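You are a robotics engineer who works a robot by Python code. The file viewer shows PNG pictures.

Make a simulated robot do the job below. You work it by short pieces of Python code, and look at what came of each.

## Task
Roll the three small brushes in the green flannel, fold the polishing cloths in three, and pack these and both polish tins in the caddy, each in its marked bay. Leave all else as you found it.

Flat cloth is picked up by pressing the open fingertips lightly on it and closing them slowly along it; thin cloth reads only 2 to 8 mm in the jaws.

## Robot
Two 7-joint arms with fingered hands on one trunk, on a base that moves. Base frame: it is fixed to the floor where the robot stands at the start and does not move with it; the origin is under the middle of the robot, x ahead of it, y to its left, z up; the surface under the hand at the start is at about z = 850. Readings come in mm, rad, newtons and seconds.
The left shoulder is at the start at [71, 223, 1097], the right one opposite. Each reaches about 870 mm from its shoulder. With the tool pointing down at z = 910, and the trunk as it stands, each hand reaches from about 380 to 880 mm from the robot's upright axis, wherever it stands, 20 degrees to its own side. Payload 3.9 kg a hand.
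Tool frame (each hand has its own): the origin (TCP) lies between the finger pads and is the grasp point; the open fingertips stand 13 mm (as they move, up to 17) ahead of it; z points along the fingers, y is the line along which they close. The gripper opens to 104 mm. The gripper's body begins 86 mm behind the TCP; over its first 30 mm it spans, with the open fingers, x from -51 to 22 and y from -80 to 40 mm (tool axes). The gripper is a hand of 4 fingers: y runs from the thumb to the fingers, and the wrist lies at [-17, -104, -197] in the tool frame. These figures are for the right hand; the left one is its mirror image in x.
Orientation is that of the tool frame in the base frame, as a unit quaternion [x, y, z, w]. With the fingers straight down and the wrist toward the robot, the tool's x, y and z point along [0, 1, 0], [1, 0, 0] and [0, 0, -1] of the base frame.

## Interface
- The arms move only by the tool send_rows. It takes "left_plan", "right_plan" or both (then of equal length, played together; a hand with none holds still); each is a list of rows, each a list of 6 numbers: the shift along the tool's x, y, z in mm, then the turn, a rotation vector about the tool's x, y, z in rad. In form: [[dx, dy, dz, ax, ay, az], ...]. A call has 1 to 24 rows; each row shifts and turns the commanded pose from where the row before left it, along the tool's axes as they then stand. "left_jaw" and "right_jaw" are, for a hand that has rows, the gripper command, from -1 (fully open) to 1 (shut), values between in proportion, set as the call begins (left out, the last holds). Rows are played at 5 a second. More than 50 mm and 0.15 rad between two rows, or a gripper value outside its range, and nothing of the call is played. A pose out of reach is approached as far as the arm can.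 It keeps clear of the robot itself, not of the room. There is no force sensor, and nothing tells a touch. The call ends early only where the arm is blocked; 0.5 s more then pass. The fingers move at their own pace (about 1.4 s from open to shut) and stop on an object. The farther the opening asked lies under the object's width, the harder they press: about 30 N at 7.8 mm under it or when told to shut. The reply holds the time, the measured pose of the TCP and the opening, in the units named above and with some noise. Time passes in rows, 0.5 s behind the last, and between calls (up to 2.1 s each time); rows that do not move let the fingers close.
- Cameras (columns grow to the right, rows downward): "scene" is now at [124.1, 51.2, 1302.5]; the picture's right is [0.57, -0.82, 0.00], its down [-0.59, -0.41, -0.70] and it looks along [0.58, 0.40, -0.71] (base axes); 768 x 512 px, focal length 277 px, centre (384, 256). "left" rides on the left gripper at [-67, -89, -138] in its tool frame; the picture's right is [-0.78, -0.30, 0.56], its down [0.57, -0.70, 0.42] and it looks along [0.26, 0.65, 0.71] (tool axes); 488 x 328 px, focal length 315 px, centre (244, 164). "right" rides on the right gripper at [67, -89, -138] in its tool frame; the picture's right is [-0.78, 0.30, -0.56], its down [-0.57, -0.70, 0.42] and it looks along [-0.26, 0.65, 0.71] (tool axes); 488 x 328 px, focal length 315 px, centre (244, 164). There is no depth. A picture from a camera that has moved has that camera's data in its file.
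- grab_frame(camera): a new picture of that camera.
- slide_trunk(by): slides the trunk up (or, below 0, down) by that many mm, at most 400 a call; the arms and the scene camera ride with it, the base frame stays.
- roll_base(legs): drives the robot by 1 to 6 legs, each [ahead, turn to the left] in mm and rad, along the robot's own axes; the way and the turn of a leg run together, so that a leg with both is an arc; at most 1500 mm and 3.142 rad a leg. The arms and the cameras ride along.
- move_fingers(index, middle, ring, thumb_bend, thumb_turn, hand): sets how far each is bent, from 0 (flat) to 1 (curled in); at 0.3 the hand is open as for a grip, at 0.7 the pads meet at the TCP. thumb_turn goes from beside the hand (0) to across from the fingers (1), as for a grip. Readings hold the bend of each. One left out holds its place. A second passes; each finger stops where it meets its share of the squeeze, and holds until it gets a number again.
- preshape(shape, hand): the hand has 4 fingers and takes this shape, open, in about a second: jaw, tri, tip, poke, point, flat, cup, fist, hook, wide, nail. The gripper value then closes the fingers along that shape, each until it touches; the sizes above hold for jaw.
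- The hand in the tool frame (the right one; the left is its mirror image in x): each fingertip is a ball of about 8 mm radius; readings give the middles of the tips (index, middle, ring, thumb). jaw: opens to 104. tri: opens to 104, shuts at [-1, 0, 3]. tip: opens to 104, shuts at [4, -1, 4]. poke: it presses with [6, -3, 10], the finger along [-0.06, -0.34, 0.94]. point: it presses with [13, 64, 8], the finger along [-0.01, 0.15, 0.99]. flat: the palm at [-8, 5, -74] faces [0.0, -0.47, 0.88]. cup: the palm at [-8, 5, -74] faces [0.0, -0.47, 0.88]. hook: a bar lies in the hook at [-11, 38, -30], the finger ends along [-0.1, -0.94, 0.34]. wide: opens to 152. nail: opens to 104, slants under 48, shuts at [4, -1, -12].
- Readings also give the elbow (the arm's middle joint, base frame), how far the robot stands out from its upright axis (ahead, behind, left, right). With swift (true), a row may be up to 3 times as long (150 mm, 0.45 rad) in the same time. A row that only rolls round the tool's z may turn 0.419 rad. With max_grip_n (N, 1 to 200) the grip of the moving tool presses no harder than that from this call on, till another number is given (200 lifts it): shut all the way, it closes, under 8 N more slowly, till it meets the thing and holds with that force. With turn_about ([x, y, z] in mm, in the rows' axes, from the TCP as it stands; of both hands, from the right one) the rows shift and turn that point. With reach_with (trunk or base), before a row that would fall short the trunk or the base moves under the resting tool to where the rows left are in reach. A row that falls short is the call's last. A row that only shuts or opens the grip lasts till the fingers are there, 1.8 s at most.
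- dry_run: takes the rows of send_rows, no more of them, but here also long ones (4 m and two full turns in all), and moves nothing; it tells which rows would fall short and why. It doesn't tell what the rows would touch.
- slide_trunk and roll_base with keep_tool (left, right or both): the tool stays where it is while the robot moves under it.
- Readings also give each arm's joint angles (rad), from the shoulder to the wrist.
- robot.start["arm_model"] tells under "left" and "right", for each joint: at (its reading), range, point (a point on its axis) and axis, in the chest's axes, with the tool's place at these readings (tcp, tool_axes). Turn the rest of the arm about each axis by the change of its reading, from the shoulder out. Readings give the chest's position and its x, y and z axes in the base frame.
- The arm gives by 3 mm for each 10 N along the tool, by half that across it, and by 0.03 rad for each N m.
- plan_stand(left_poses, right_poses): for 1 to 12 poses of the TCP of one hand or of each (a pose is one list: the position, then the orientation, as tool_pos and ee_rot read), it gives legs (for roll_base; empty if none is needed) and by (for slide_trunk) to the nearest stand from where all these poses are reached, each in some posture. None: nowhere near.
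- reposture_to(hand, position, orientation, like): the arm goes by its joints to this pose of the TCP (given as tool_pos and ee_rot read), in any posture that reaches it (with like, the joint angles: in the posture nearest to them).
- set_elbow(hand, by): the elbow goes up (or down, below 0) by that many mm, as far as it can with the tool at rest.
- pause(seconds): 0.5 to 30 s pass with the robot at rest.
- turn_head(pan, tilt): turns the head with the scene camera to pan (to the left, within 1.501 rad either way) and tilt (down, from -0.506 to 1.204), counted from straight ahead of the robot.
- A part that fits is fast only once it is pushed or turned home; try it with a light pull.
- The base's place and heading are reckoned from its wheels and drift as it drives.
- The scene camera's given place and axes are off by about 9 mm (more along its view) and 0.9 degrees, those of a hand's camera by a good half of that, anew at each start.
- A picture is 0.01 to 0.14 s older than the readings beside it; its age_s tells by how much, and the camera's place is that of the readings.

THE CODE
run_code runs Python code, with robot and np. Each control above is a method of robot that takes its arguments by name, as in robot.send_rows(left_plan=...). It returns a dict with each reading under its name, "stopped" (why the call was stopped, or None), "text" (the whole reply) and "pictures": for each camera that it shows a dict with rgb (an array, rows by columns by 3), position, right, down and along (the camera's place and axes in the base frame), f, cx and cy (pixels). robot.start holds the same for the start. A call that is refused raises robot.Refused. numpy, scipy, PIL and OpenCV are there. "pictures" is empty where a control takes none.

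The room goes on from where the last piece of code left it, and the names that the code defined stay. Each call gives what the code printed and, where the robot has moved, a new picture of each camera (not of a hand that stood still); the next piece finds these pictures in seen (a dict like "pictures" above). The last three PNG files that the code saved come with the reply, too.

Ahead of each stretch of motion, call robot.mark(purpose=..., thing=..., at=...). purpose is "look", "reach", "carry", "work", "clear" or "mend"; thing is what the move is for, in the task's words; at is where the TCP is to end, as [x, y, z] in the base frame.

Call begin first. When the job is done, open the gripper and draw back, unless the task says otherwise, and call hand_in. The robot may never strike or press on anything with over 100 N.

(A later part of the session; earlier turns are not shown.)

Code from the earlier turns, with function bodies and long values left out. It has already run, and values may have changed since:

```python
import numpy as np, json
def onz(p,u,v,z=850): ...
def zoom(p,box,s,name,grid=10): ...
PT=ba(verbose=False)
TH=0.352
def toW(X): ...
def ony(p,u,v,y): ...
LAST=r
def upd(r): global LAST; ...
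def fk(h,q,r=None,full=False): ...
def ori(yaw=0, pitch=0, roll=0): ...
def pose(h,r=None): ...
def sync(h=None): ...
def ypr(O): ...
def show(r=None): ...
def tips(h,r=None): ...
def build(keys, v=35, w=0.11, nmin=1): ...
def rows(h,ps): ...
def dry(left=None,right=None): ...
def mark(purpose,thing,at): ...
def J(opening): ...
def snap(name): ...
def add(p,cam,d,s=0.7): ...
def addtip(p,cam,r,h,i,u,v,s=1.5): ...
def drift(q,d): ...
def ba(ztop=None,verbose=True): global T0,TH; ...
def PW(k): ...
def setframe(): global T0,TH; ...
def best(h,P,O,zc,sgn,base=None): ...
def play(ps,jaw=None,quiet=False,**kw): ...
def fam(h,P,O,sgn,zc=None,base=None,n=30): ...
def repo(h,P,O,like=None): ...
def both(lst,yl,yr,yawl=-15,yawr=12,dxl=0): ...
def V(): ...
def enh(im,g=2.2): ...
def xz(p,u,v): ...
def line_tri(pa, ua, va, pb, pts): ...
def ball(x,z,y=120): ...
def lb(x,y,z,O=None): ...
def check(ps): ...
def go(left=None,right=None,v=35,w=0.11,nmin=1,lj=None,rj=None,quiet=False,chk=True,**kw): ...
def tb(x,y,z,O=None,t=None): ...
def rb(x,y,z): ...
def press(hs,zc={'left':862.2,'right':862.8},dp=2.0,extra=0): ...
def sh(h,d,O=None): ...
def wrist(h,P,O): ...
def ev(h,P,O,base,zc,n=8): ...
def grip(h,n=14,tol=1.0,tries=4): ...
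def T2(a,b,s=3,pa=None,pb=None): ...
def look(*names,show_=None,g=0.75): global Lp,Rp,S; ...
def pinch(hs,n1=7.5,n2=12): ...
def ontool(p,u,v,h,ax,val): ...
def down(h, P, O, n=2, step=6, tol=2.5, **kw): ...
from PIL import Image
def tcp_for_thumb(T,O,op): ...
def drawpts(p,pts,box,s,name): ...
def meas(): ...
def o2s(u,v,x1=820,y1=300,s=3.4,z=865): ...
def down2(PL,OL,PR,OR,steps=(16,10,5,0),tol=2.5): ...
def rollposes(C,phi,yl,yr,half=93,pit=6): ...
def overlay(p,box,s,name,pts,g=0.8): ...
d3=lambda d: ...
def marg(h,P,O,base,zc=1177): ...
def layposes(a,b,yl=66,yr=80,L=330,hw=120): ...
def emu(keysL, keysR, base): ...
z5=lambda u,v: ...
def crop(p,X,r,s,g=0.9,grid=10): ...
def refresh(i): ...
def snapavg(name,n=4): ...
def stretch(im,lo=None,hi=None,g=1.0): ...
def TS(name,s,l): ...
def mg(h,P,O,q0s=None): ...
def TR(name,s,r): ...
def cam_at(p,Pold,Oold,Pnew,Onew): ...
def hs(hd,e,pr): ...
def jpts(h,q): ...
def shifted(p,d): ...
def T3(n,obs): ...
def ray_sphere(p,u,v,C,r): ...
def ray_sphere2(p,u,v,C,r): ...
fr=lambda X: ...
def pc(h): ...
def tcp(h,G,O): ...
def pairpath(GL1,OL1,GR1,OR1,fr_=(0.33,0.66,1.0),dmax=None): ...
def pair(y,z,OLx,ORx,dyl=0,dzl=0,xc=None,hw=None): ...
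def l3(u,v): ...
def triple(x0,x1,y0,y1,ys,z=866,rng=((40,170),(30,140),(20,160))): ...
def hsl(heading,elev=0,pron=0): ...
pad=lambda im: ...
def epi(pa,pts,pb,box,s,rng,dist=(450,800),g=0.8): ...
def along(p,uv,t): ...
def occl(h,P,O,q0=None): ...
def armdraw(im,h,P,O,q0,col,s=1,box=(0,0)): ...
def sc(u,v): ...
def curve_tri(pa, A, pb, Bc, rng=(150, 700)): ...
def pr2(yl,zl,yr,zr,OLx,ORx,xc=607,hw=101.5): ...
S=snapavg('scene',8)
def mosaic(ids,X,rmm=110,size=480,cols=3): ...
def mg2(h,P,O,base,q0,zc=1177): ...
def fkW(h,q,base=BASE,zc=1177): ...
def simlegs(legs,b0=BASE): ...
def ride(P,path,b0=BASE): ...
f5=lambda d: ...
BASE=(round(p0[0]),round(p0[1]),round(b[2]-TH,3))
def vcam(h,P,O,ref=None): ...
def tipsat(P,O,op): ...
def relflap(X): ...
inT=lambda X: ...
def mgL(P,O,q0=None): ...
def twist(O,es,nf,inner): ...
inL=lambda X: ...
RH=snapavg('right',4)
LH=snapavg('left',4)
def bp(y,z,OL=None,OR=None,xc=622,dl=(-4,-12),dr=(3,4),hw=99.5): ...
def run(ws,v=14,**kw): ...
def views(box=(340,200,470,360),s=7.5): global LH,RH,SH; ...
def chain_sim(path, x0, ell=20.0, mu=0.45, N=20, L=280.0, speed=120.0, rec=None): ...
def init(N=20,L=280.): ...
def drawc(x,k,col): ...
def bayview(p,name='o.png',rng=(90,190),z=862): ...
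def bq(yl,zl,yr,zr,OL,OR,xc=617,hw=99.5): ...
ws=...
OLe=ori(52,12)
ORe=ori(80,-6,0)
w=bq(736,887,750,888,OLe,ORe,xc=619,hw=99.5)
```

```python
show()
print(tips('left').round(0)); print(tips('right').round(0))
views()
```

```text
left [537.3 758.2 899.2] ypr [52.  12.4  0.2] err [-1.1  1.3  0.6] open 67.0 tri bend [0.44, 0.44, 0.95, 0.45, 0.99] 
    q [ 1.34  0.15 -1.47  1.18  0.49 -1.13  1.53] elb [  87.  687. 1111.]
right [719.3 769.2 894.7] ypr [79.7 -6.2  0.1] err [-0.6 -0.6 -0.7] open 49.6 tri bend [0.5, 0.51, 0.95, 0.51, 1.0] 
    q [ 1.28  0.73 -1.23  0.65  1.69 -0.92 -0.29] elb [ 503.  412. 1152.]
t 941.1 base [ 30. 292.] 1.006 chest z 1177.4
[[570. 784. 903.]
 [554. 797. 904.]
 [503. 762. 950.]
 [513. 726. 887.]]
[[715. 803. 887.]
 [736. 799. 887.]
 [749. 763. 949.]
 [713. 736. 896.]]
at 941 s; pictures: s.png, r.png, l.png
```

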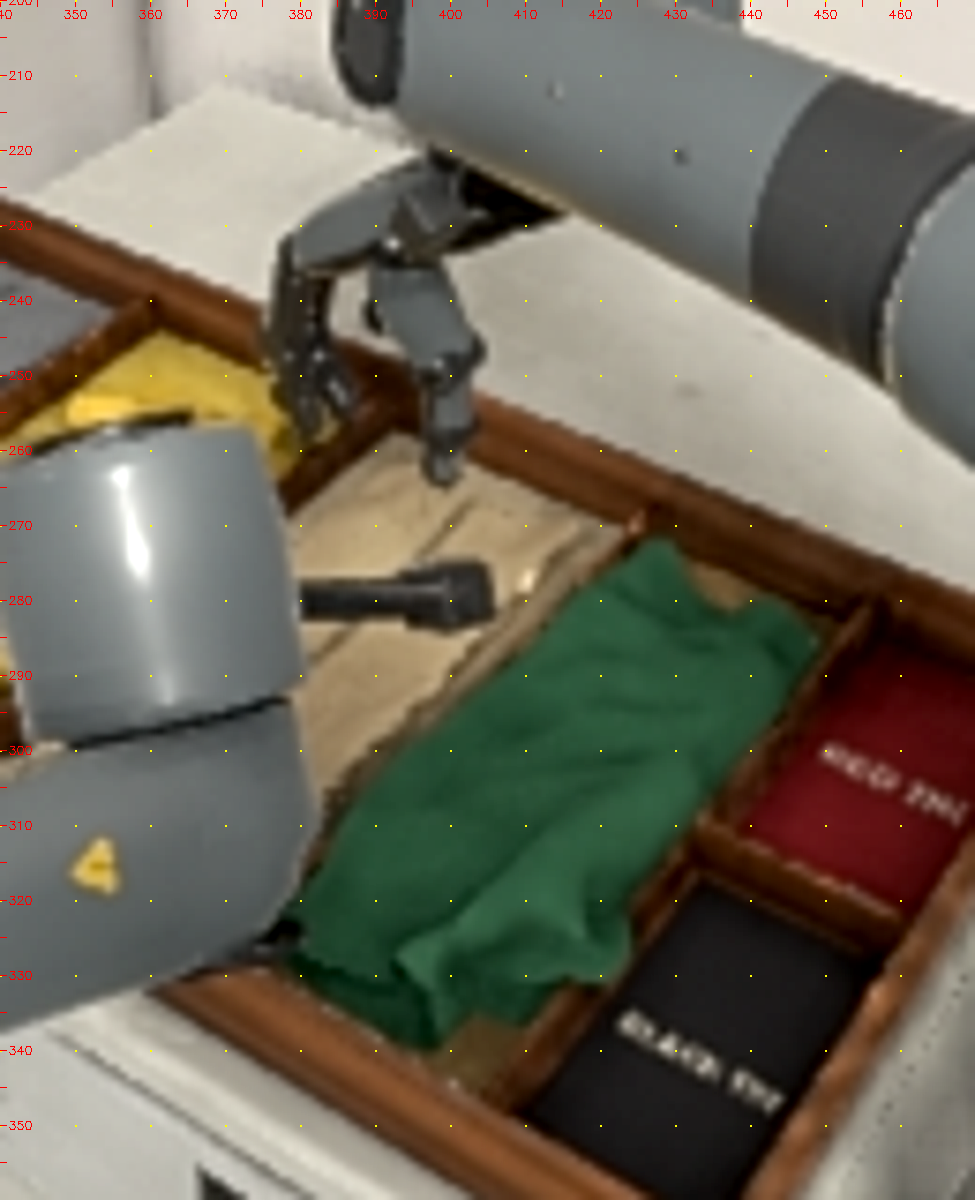

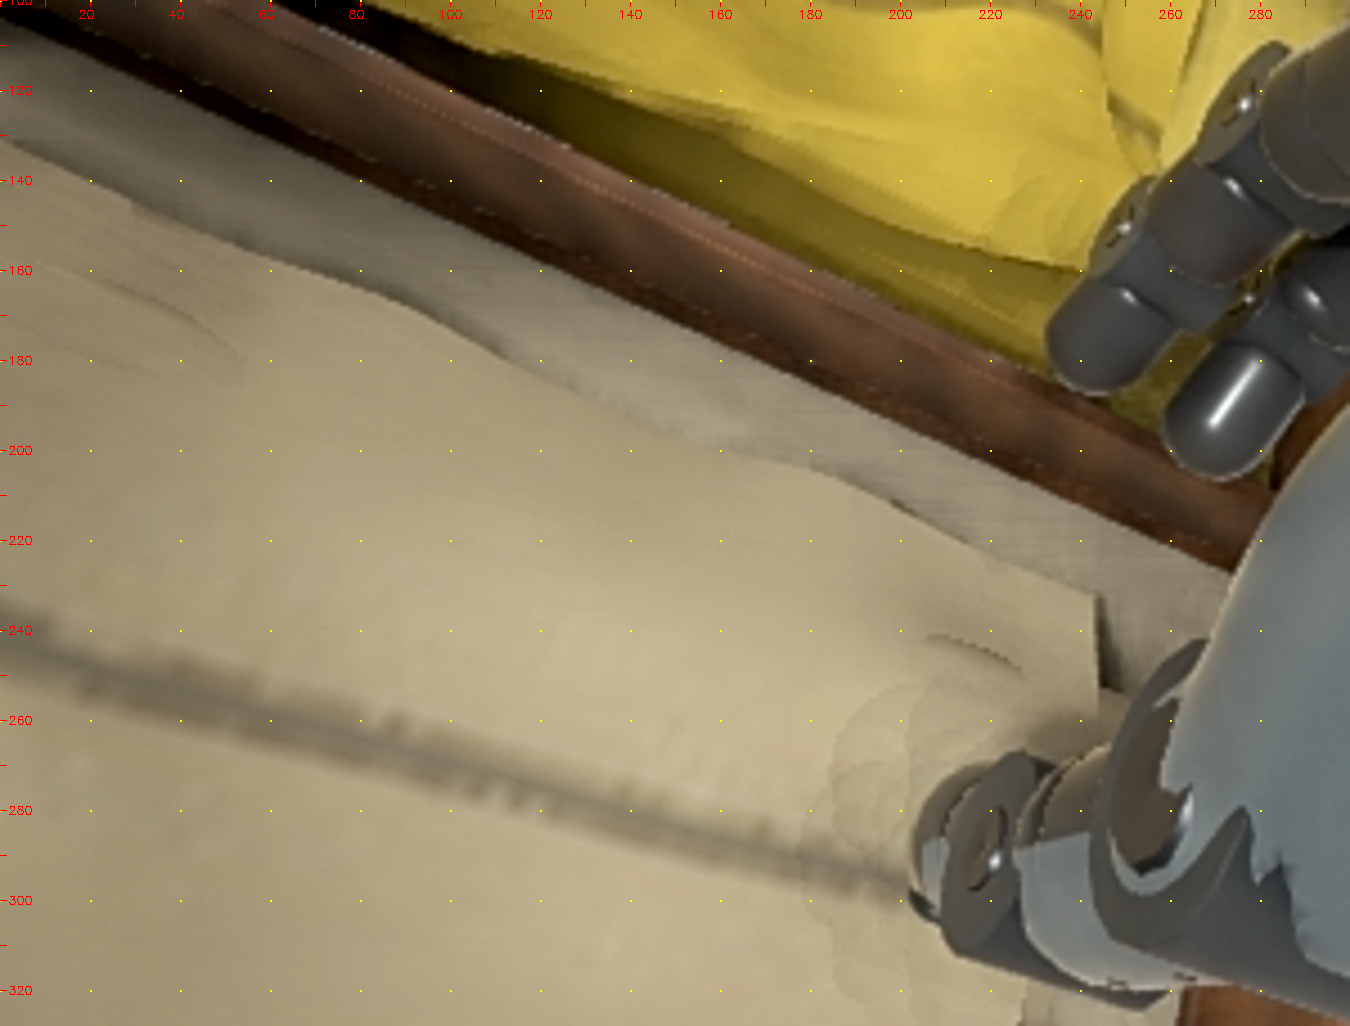

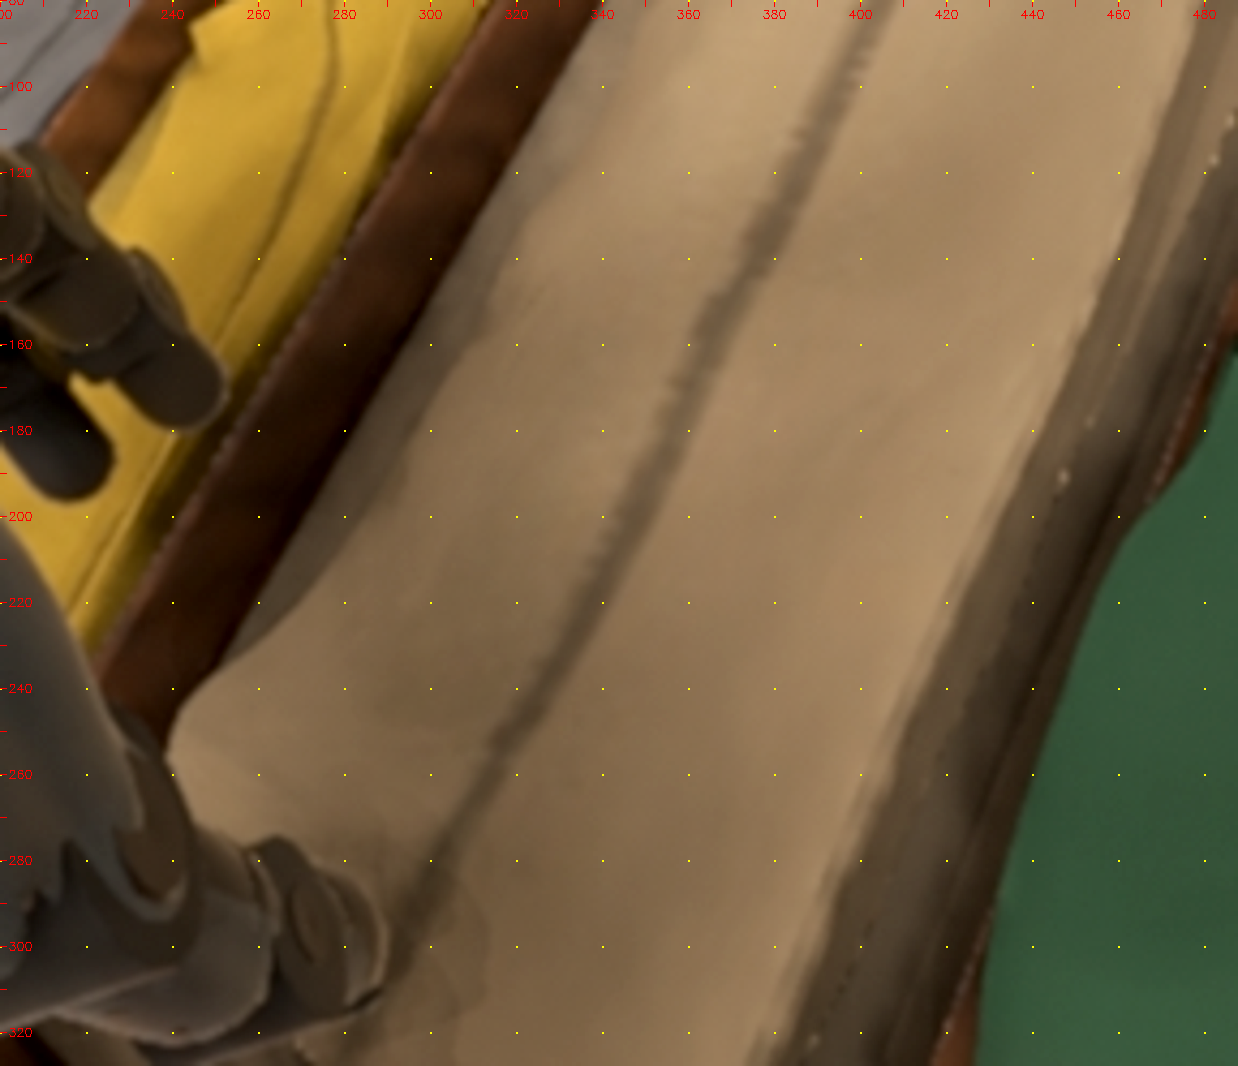

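```python
mark('clear','beige polishing cloth',(525,740,950))
go(left=[((533,750,915),ori(52,12)),((520,738,955),ori(50,16))],right=[((719,768,912),ori(80,-6)),((722,755,952),ori(76,-4))],v=22)
views()
```

```text
left [518.4 739.  956.3] ypr [50.3 15.7  0.2] err [-1.6  1.   1.3] open 67.1 tri bend [0.44, 0.44, 0.95, 0.45, 0.99] 
    q [ 1.38  0.28 -1.43  1.44  0.46 -1.25  1.56] elb [  66.  712. 1134.]
right [721.1 754.  951.6] ypr [75.7 -4.4  0. ] err [-0.9 -1.  -0.4] open 49.7 tri bend [0.5, 0.51, 0.95, 0.51, 1.0] 
    q [ 1.32  0.96 -1.3   1.    1.65 -0.9  -0.04] elb [ 535.  363. 1185.]
t 942.3 base [ 30. 292.] 1.006 chest z 1177.4
at 942 s; pictures: scene, right, left, s.png, r.png, l.png
```

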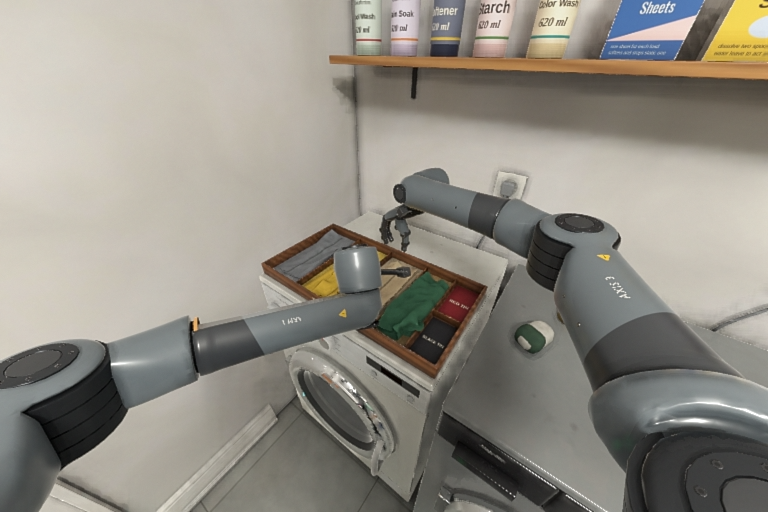

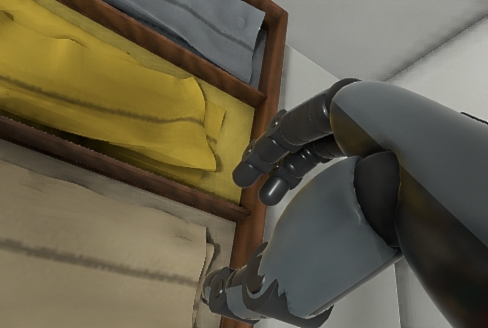

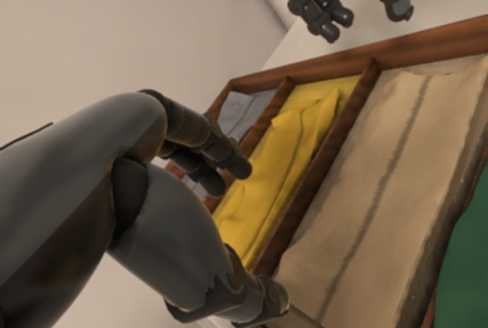

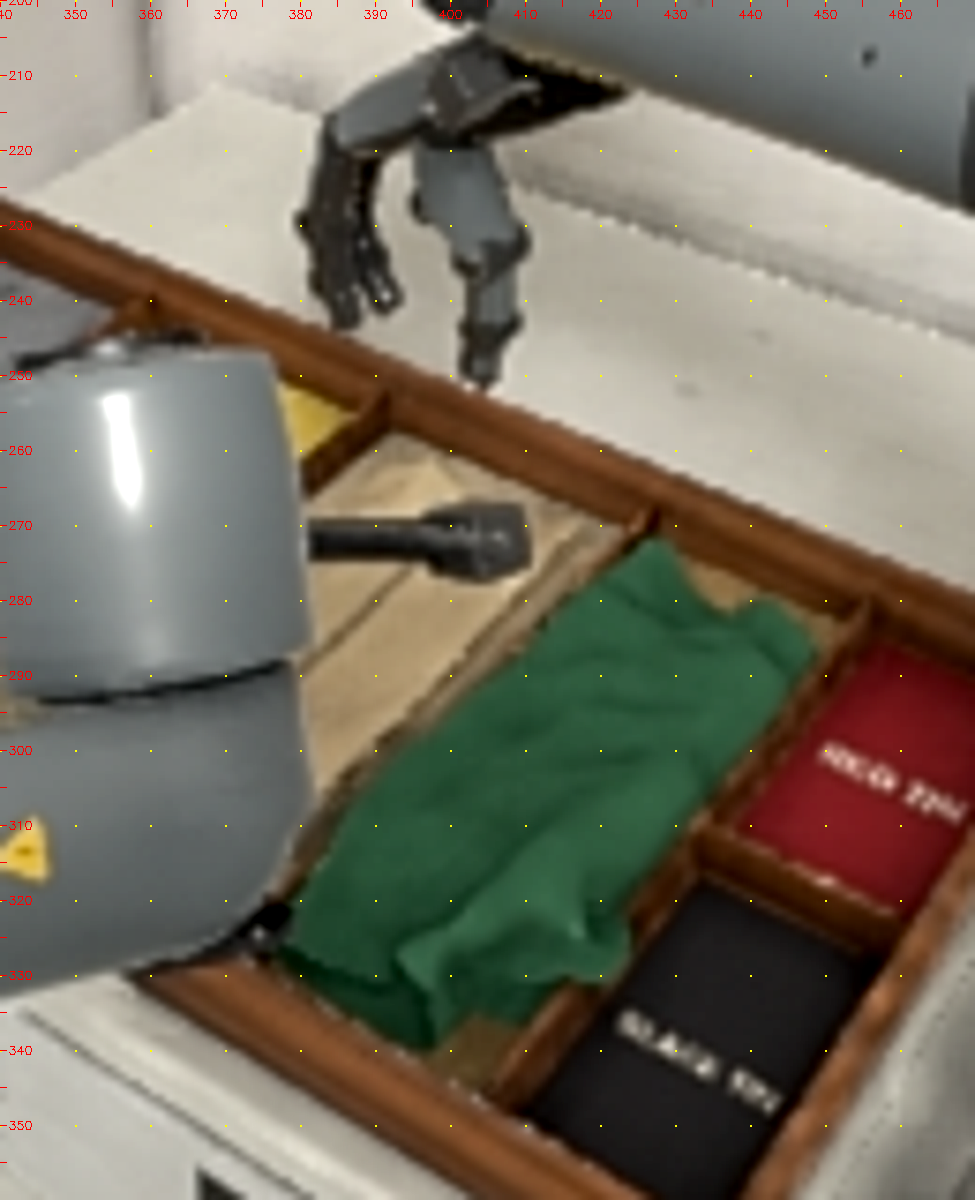

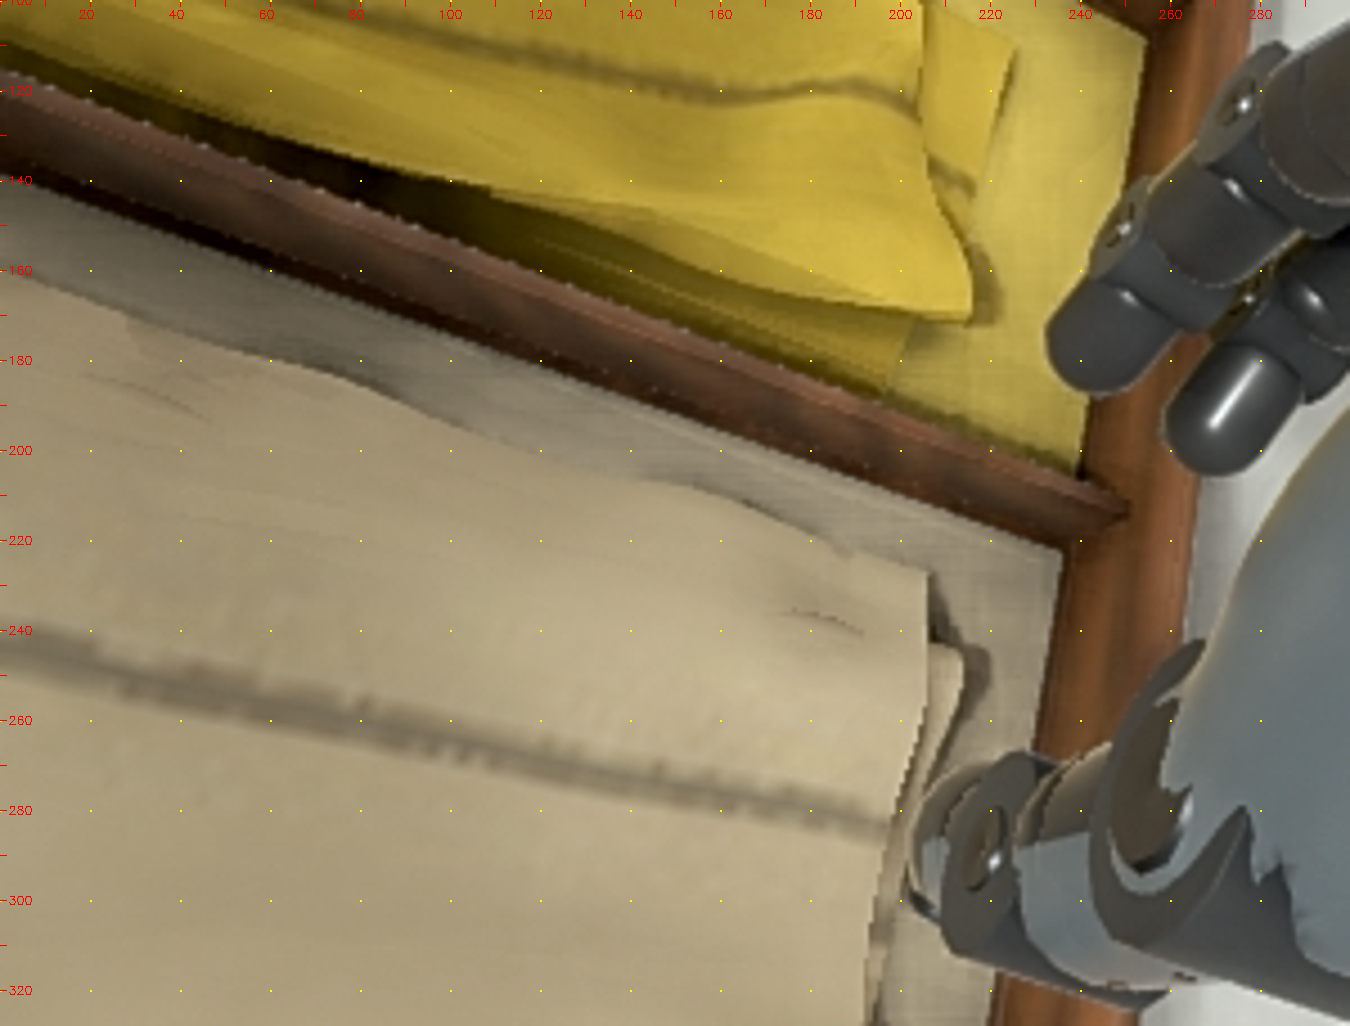

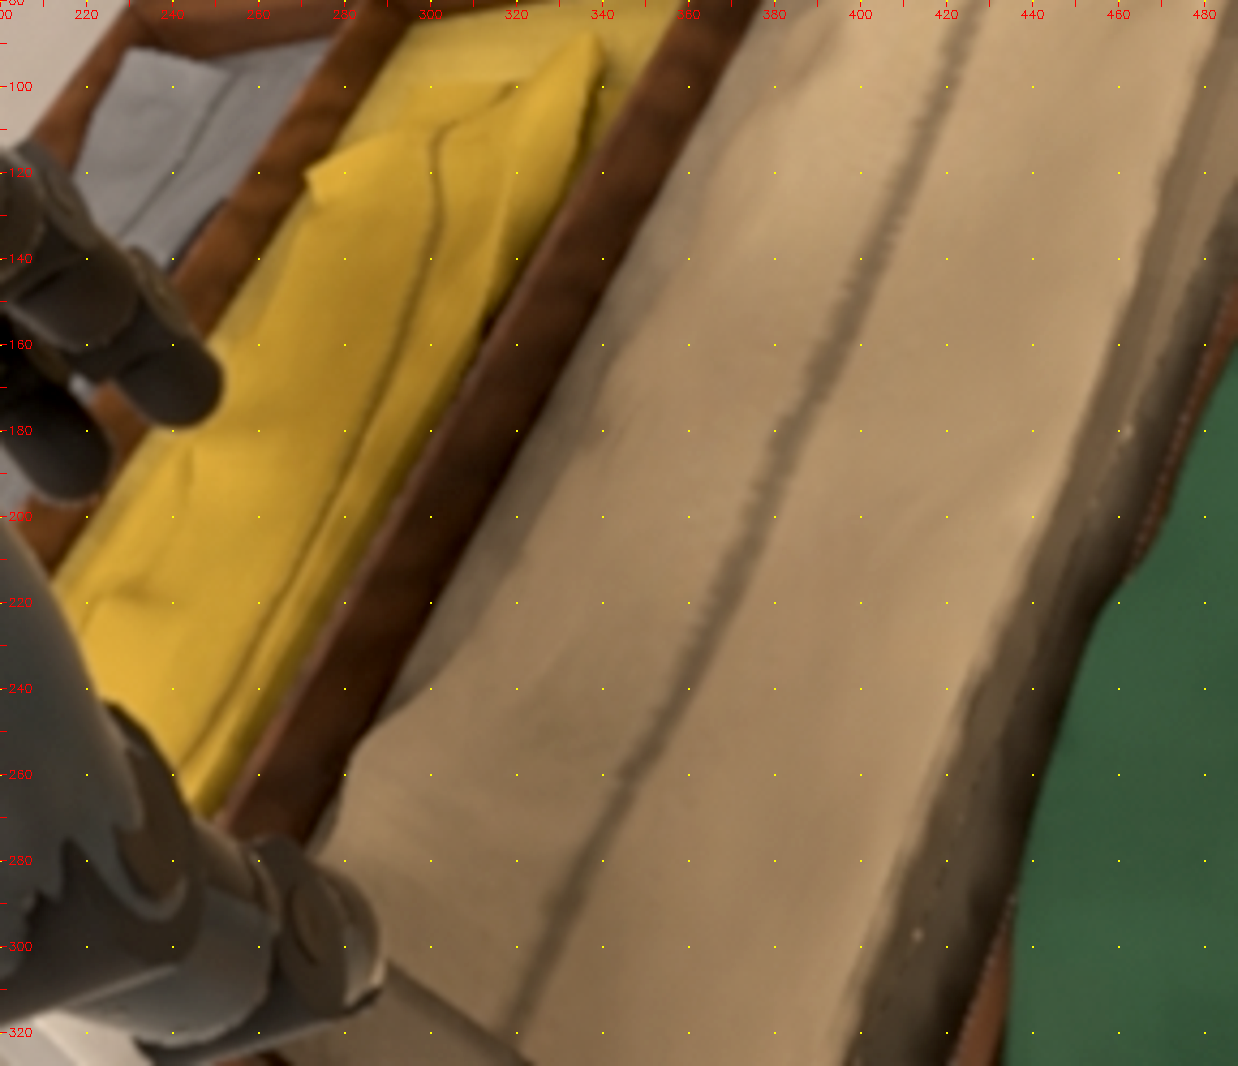

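```python
q0=np.array(LAST['right_joint angles']); print(BASE)
for nm,P,Os in [('rtin',(816,269,868),[0,15,30]),('rbay',(691,527,878),[0,10,20]),('btin',(643,-58,866),[-60,-40,-20,0]),('bbay',(543,527,878),[0,10,20])]:
    for y in Os:
        print(nm,y,mg2('right',P,ori(y),BASE,q0))
```

```text
(30, 292, np.float64(1.006))
rtin 0 [(np.float64(0.54), [0.8, 2.0, -1.7, 1.8, 0.8, -0.5, 1.8], [487.0, 86.0, 1278.0])]
rtin 15 [(np.float64(0.52), [0.8, 2.1, -1.7, 1.8, 0.7, -0.3, 1.6], [483.0, 82.0, 1281.0])]
rtin 30 [(np.float64(0.52), [0.8, 2.0, -1.7, 1.8, 1.1, -0.1, 1.0], [483.0, 83.0, 1281.0])]
rbay 0 [(np.float64(0.52), [1.1, 1.6, -1.5, 2.0, 0.8, -1.2, 2.0], [546.0, 190.0, 1214.0])]
rbay 10 [(np.float64(0.5), [1.0, 1.6, -1.5, 2.0, 0.7, -1.1, 1.9], [543.0, 176.0, 1219.0])]
rbay 20 [(np.float64(0.49), [1.0, 1.7, -1.5, 2.0, 0.7, -0.9, 1.7], [538.0, 164.0, 1224.0])]
btin -60 [(np.float64(0.08), [0.7, 2.5, -2.2, 2.1, 0.7, -0.6, 2.5], [381.0, 41.0, 1354.0])]
btin -40 []
btin -20 []
btin 0 []
bbay 0 [(np.float64(0.14), [1.0, 1.5, -1.5, 2.4, 0.7, -1.5, 2.3], [550.0, 202.0, 1202.0])]
bbay 10 [(np.float64(0.12), [1.0, 1.6, -1.5, 2.4, 0.6, -1.4, 2.2], [546.0, 185.0, 1209.0])]
bbay 20 [(np.float64(0.1), [1.0, 1.6, -1.5, 2.4, 0.5, -1.3, 2.0], [541.0, 168.0, 1216.0])]
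at 942 s; pictures: none, as the robot has not moved
```

```python
for d,t in [(0,0),(-120,0),(-200,0),(-200,-0.2),(-250,-0.3),(-150,-0.3)]:
    b=tuple(simlegs([(d,t)])[-1]); print(d,t,np.round(b,2))
    for nm,P,Os in [('rtin',(816,269,868),[0]),('rbay',(691,527,878),[0]),('btin',(643,-58,866),[-40,-20,0]),('bbay',(543,527,878),[0])]:
        for y in Os:
            print('   ',nm,y,[(float(m),q,e) for m,q,e in mg2('right',P,ori(y),b,q0)])
print([ (k,LAST[k]) for k in LAST if 'stand' in k or 'out' in k])
import re
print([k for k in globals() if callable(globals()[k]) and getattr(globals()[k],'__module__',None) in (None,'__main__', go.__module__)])
```

```text
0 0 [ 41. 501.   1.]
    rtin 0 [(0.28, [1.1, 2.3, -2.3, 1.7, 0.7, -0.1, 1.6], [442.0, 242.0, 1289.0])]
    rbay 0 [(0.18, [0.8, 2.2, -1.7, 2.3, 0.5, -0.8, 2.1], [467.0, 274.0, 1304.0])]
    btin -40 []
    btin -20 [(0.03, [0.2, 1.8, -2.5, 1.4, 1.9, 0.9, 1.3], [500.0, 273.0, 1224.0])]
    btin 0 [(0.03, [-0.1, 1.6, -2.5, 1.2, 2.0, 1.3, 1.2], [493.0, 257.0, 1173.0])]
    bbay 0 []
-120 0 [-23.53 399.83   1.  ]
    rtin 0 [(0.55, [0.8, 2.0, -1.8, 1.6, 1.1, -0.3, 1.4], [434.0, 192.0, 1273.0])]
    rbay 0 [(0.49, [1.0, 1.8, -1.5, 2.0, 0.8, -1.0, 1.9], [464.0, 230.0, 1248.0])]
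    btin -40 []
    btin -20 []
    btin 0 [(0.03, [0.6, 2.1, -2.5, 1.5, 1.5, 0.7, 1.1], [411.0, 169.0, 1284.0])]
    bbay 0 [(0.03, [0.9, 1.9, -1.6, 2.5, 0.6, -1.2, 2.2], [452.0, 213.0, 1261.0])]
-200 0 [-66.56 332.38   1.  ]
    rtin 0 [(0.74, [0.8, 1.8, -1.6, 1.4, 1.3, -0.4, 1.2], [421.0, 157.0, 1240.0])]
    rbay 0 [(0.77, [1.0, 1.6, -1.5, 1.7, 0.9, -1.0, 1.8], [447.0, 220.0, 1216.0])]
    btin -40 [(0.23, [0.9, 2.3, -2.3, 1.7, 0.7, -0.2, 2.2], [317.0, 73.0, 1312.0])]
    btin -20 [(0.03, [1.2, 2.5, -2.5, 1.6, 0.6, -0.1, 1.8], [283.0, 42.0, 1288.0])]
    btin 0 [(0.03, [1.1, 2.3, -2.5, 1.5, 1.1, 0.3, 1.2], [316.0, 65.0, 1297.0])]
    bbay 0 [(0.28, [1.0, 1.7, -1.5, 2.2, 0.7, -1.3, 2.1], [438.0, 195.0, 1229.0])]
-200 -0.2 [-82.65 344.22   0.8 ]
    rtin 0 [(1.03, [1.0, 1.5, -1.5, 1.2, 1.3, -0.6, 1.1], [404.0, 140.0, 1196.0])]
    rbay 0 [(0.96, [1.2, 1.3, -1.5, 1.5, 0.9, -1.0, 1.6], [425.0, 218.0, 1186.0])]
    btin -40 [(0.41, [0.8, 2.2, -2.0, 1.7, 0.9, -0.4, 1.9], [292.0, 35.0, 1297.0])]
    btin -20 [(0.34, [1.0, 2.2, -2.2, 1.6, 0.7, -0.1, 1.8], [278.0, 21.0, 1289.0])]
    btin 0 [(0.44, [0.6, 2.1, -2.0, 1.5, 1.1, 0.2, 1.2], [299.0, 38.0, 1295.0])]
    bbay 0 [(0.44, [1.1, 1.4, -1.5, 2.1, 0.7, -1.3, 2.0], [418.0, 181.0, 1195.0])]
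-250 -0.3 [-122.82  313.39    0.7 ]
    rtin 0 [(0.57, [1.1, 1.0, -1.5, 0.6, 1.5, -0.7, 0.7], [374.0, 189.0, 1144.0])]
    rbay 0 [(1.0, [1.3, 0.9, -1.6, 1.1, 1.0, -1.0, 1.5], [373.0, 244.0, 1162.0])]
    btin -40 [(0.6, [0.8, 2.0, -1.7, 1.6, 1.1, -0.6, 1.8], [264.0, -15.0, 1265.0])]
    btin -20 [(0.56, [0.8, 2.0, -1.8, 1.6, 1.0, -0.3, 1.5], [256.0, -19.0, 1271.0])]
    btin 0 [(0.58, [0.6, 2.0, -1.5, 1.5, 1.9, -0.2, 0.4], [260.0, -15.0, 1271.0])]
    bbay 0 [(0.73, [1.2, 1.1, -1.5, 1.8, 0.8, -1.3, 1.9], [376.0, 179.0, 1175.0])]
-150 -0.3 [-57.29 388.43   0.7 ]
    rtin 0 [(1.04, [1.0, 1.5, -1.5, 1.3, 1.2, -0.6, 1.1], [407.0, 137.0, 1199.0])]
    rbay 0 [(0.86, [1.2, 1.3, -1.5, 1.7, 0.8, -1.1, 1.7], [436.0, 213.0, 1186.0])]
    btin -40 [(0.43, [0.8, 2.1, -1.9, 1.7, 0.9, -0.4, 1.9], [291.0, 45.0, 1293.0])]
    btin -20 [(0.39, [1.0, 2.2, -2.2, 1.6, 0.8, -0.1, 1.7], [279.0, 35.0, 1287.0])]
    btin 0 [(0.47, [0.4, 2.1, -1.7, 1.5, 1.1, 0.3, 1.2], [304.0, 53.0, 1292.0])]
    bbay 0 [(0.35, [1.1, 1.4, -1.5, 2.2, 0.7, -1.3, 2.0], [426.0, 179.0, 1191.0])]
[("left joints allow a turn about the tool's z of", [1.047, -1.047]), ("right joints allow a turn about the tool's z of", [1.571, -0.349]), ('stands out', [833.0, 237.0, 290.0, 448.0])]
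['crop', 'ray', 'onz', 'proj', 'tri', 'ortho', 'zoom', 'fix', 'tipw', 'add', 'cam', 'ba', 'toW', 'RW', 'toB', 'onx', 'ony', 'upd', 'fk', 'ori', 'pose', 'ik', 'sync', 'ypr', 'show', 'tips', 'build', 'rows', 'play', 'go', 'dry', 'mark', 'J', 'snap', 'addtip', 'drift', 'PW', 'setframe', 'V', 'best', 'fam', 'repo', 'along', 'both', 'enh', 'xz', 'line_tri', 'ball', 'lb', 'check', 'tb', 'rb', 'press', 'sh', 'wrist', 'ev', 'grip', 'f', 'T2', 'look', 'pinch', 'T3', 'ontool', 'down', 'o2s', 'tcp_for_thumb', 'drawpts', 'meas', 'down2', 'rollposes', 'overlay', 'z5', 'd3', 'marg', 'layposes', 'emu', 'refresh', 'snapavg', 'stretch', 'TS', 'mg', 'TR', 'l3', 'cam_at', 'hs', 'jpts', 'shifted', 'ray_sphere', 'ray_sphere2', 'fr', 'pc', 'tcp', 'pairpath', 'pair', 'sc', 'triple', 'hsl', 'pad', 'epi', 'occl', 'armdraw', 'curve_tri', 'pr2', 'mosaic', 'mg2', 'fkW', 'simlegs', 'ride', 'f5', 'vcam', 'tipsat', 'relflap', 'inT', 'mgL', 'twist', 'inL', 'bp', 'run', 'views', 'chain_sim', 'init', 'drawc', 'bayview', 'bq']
at 942 s; pictures: none, as the robot has not moved
```

```python
for d,t in [(-100,0),(-150,0),(-200,0),(-100,-0.2),(-150,-0.2),(0,-0.3)]:
    b=tuple(simlegs([(d,t)],BASE)[-1]); print(d,t,np.round(b,2))
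    for nm,P,Os in [('rtin',(816,269,868),[0]),('rbay',(691,527,878),[0]),('btin',(643,-58,866),[-40,-20,0]),('bbay',(543,527,878),[0])]:
        for y in Os:
            print('   ',nm,y,[(float(m),q,e) for m,q,e in mg2('right',P,ori(y),b,q0)])
```

```text
-100 0 [-23.52 207.53   1.01]
    rtin 0 [(0.81, [0.9, 1.8, -1.6, 1.6, 1.0, -0.7, 1.6], [474.0, 53.0, 1231.0])]
    rbay 0 [(0.81, [1.2, 1.3, -1.5, 1.6, 0.9, -1.2, 1.8], [499.0, 188.0, 1185.0])]
    btin -40 [(0.14, [0.8, 2.4, -2.1, 2.1, 0.6, -0.6, 2.4], [342.0, -45.0, 1340.0])]
    btin -20 [(0.03, [1.0, 2.5, -2.3, 2.0, 0.3, -0.3, 2.2], [309.0, -73.0, 1323.0])]
    btin 0 []
    bbay 0 [(0.51, [1.2, 1.3, -1.5, 2.0, 0.8, -1.5, 2.1], [500.0, 182.0, 1185.0])]
-150 0 [-50.29 165.3    1.01]
    rtin 0 [(0.97, [1.0, 1.6, -1.5, 1.4, 1.1, -0.7, 1.5], [463.0, 48.0, 1208.0])]
    rbay 0 [(0.85, [1.2, 1.1, -1.5, 1.3, 1.0, -1.2, 1.7], [464.0, 195.0, 1172.0])]
    btin -40 [(0.22, [0.8, 2.3, -1.9, 2.1, 0.7, -0.7, 2.3], [337.0, -79.0, 1330.0])]
    btin -20 [(0.15, [0.9, 2.4, -2.1, 2.0, 0.4, -0.4, 2.2], [316.0, -96.0, 1326.0])]
    btin 0 [(0.04, [1.2, 2.5, -2.4, 1.9, 0.3, -0.2, 1.8], [285.0, -127.0, 1297.0])]
    bbay 0 [(0.57, [1.2, 1.2, -1.5, 1.8, 0.9, -1.4, 2.1], [468.0, 175.0, 1177.0])]
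-200 0 [-77.05 123.06   1.01]
    rtin 0 [(1.03, [1.0, 1.4, -1.5, 1.1, 1.2, -0.8, 1.3], [445.0, 54.0, 1183.0])]
    rbay 0 [(0.86, [1.3, 0.9, -1.6, 0.9, 1.1, -1.1, 1.6], [411.0, 215.0, 1155.0])]
    btin -40 [(0.31, [0.8, 2.3, -1.8, 2.0, 0.8, -0.8, 2.3], [333.0, -112.0, 1315.0])]
    btin -20 [(0.25, [0.8, 2.3, -2.0, 2.0, 0.5, -0.5, 2.2], [318.0, -121.0, 1321.0])]
    btin 0 [(0.18, [1.1, 2.4, -2.2, 1.9, 0.4, -0.2, 1.9], [295.0, -149.0, 1302.0])]
    bbay 0 [(0.62, [1.2, 1.0, -1.5, 1.6, 0.9, -1.4, 2.0], [431.0, 172.0, 1170.0])]
-100 -0.2 [-31.59 213.43   0.81]
    rtin 0 [(1.03, [1.1, 1.4, -1.5, 1.4, 1.0, -0.8, 1.4], [465.0, 36.0, 1193.0])]
    rbay 0 [(0.81, [1.3, 0.9, -1.5, 1.3, 0.9, -1.2, 1.7], [471.0, 191.0, 1166.0])]
    btin -40 [(0.32, [0.8, 2.2, -1.8, 2.1, 0.7, -0.7, 2.2], [326.0, -97.0, 1315.0])]
    btin -20 [(0.26, [0.9, 2.3, -2.0, 2.0, 0.4, -0.4, 2.1], [309.0, -106.0, 1317.0])]
    btin 0 [(0.19, [1.2, 2.4, -2.2, 2.0, 0.3, -0.2, 1.7], [284.0, -128.0, 1295.0])]
    bbay 0 [(0.52, [1.2, 1.0, -1.5, 1.8, 0.8, -1.5, 2.0], [474.0, 172.0, 1163.0])]
-150 -0.2 [-62.38 174.14   0.81]
    rtin 0 [(1.03, [1.1, 1.3, -1.5, 1.1, 1.1, -0.8, 1.3], [445.0, 49.0, 1173.0])]
    rbay 0 [(0.89, [1.3, 0.7, -1.6, 0.9, 1.0, -1.1, 1.6], [418.0, 211.0, 1153.0])]
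    btin -40 [(0.43, [0.8, 2.1, -1.7, 2.0, 0.8, -0.8, 2.2], [321.0, -129.0, 1296.0])]
    btin -20 [(0.37, [0.8, 2.2, -1.8, 2.0, 0.6, -0.5, 2.0], [306.0, -135.0, 1306.0])]
    btin 0 [(0.33, [1.0, 2.2, -2.0, 1.9, 0.4, -0.2, 1.9], [292.0, -147.0, 1300.0])]
    bbay 0 [(0.59, [1.3, 0.9, -1.5, 1.6, 0.9, -1.4, 2.0], [435.0, 169.0, 1160.0])]
0 -0.3 [ 30.   292.     0.71]
    rtin 0 [(0.79, [1.0, 1.6, -1.5, 1.7, 0.8, -0.8, 1.5], [485.0, 28.0, 1214.0])]
    rbay 0 [(0.71, [1.2, 1.1, -1.5, 1.7, 0.8, -1.3, 1.9], [530.0, 177.0, 1171.0])]
    btin -40 [(0.22, [0.8, 2.3, -1.9, 2.2, 0.5, -0.6, 2.3], [330.0, -56.0, 1329.0])]
    btin -20 [(0.15, [1.0, 2.4, -2.1, 2.1, 0.2, -0.4, 2.1], [302.0, -71.0, 1316.0])]
    btin 0 [(0.07, [1.2, 2.5, -2.3, 2.0, 0.4, -0.1, 1.5], [274.0, -88.0, 1291.0])]
    bbay 0 [(0.4, [1.2, 1.0, -1.5, 2.1, 0.7, -1.6, 2.2], [529.0, 181.0, 1156.0])]
at 942 s; pictures: none, as the robot has not moved
```

```python
path=simlegs([(-150,-0.2)],BASE)
print(ride(pose('left')[0],path,BASE)[::5].round()); print(ride(pose('right')[0],path,BASE)[::5].round())
pr=ride(pose('right')[0],path,BASE)[-1]
mark('reach','red polish tin',(816,269,868))
r=upd(robot.roll_base(legs=[[-150,-0.2]])); print(r['stopped'])
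sync(); show()
b=LAST['robot x, y, heading']; BASE=(*toW([b[0],b[1],0])[:2],b[2]-TH); print(BASE)
S=snapavg('scene',5)
overlay(S,(260,180,700,460),3,'s.png',{k:PW(k) for k in ['redBL','blkBL','cBRt','cFRb','rtin','btin']})
```

```text
[[518. 739.]
 [519. 683.]
 [517. 627.]
 [513. 571.]
 [505. 515.]]
[[721. 754.]
 [722. 688.]
 [720. 621.]
 [715. 555.]
 [707. 490.]]
None
left [506.9 513.8 956.4] ypr [38.5 16.   0.2] err [0. 0. 0.] open 67.1 tri bend [0.44, 0.44, 0.95, 0.45, 0.99] 
    q [ 1.38  0.28 -1.43  1.44  0.45 -1.25  1.56] elb [  59.  581. 1135.]
right [707.5 486.9 950.8] ypr [63.9 -4.4  0. ] err [0. 0. 0.] open 49.7 tri bend [0.51, 0.51, 0.95, 0.51, 1.0] 
    q [ 1.32  0.96 -1.29  0.99  1.65 -0.91 -0.04] elb [ 443.  139. 1189.]
t 944.2 base [-57. 170.] 0.793 chest z 1177.5
(np.float64(-56.83842227906685), np.float64(170.11567453227912), np.float64(0.7930654973823777))
at 944 s; pictures: scene, right, left, s.png
```

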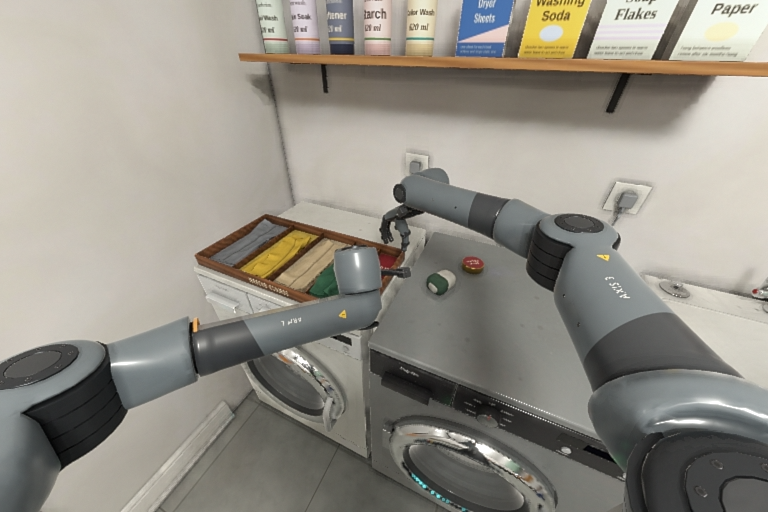

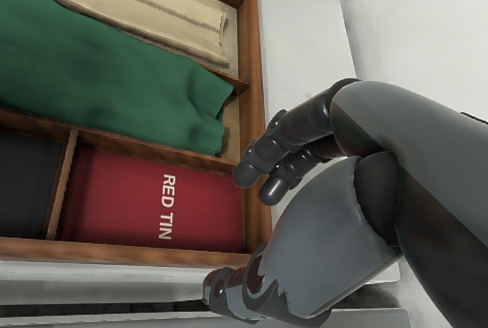

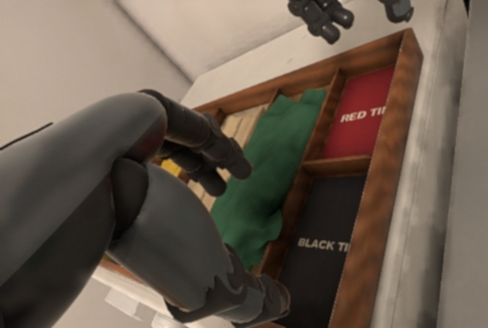

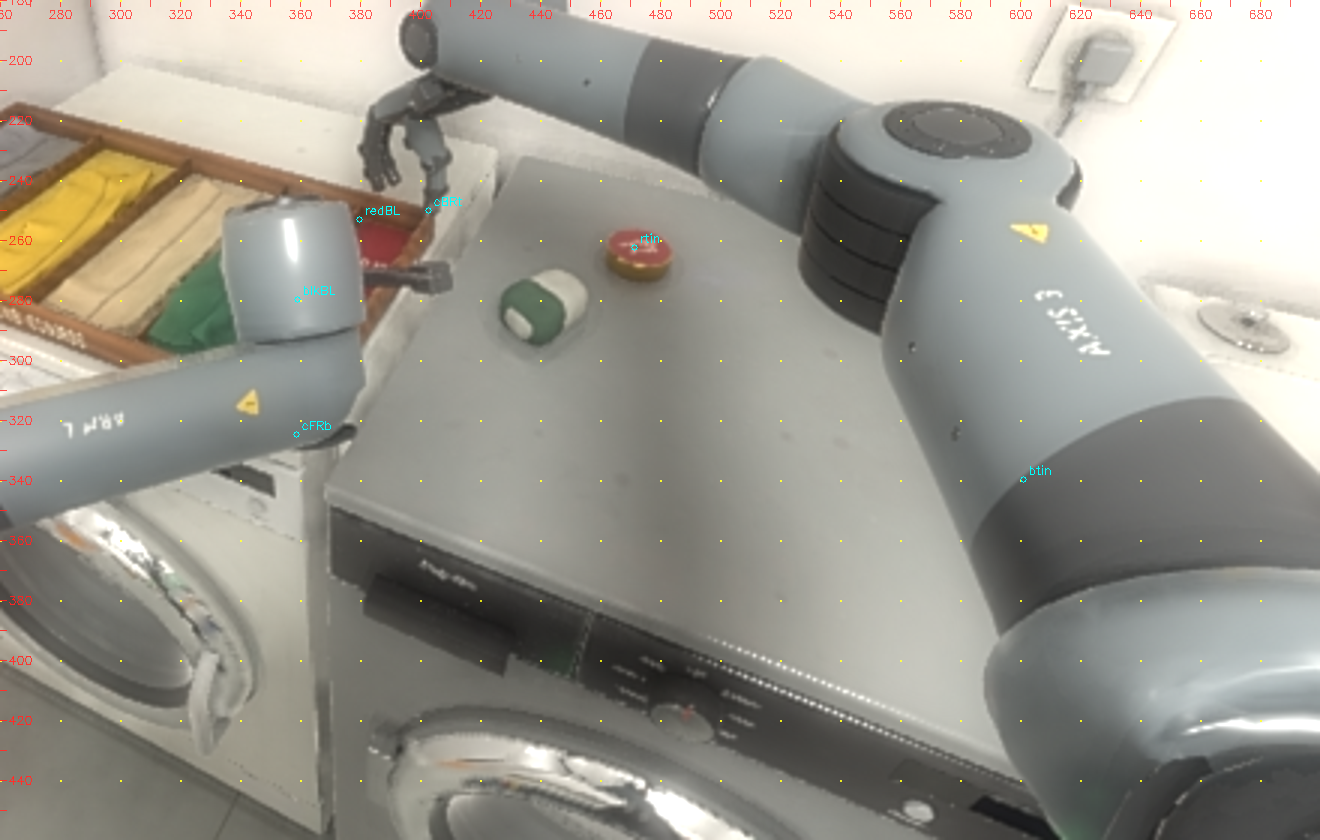

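```python
RB=snapavg('right',4); LB=snapavg('left',4)
Image.fromarray(stretch(zoom(RB,(0,90,290,290),4.8,None,grid=10),5,200,0.75)).save('r.png')
Image.fromarray(stretch(zoom(LB,(250,20,440,328),4.2,None,grid=10),5,200,0.75)).save('l.png')
print({k:PW(k).round(1) for k in PT})
```

```text
{'BL': array([795.2, 234.8, 851.9]), 'BR': array([782.3, -19.5, 880.1]), 'FL': array([465.4, 248.1, 853.6]), 'FR': array([453.2, -12.8, 846.7]), 'btin': array([643.4, -57.5, 871.8]), 'buff': array([ 771.3, -107.8,  878.8]), 'poke': array([536.1, 142.5, 860.3]), 'welt': array([935.9, 188.4, 858.9]), 'zWBR': array([ 985.4, -153.6,  850.9]), 'zs1': array([874.7,  75.7, 850.9]), 'zs2': array([549.1, 307.1, 851.1]), 'zw': array([942.6, 107.9, 850.9]), 'blkBL': array([611.7, 562.8, 859.9]), 'cBRt': array([771.5, 484.5, 889.1]), 'cFRb': array([464.2, 486. , 853.7]), 'dBR': array([997. , 476.6, 849.3]), 'divT': array([766.1, 568.2, 875.1]), 'redBL': array([762.1, 562.2, 860.1]), 'rtin': array([816.3, 268.7, 875.9]), 'zs3': array([798.3, 381.8, 850.9]), 'dhead': array([518.4, 240.5, 872.6]), 'Sl': array([618.4, 590.9, 857.8]), 'beBL': array([763.8, 793. , 860. ]), 'd3T': array([768.7, 800.3, 873.7]), 'd4T': array([769.8, 934.9, 874. ]), 'yc': array([ 849.5, 1021.2,  884.6]), 'yeBL': array([767. , 927.7, 858.9]), 'cBLt': array([ 775.9, 1069.9,  891.7]), 'grBL': array([ 767.1, 1061.5,  860.3]), 'cFLt': array([ 467.2, 1069.8,  892.2]), 'dBL': array([1007.9, 1076. ,  849.5])}
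at 944 s; pictures: r.png, l.png
```

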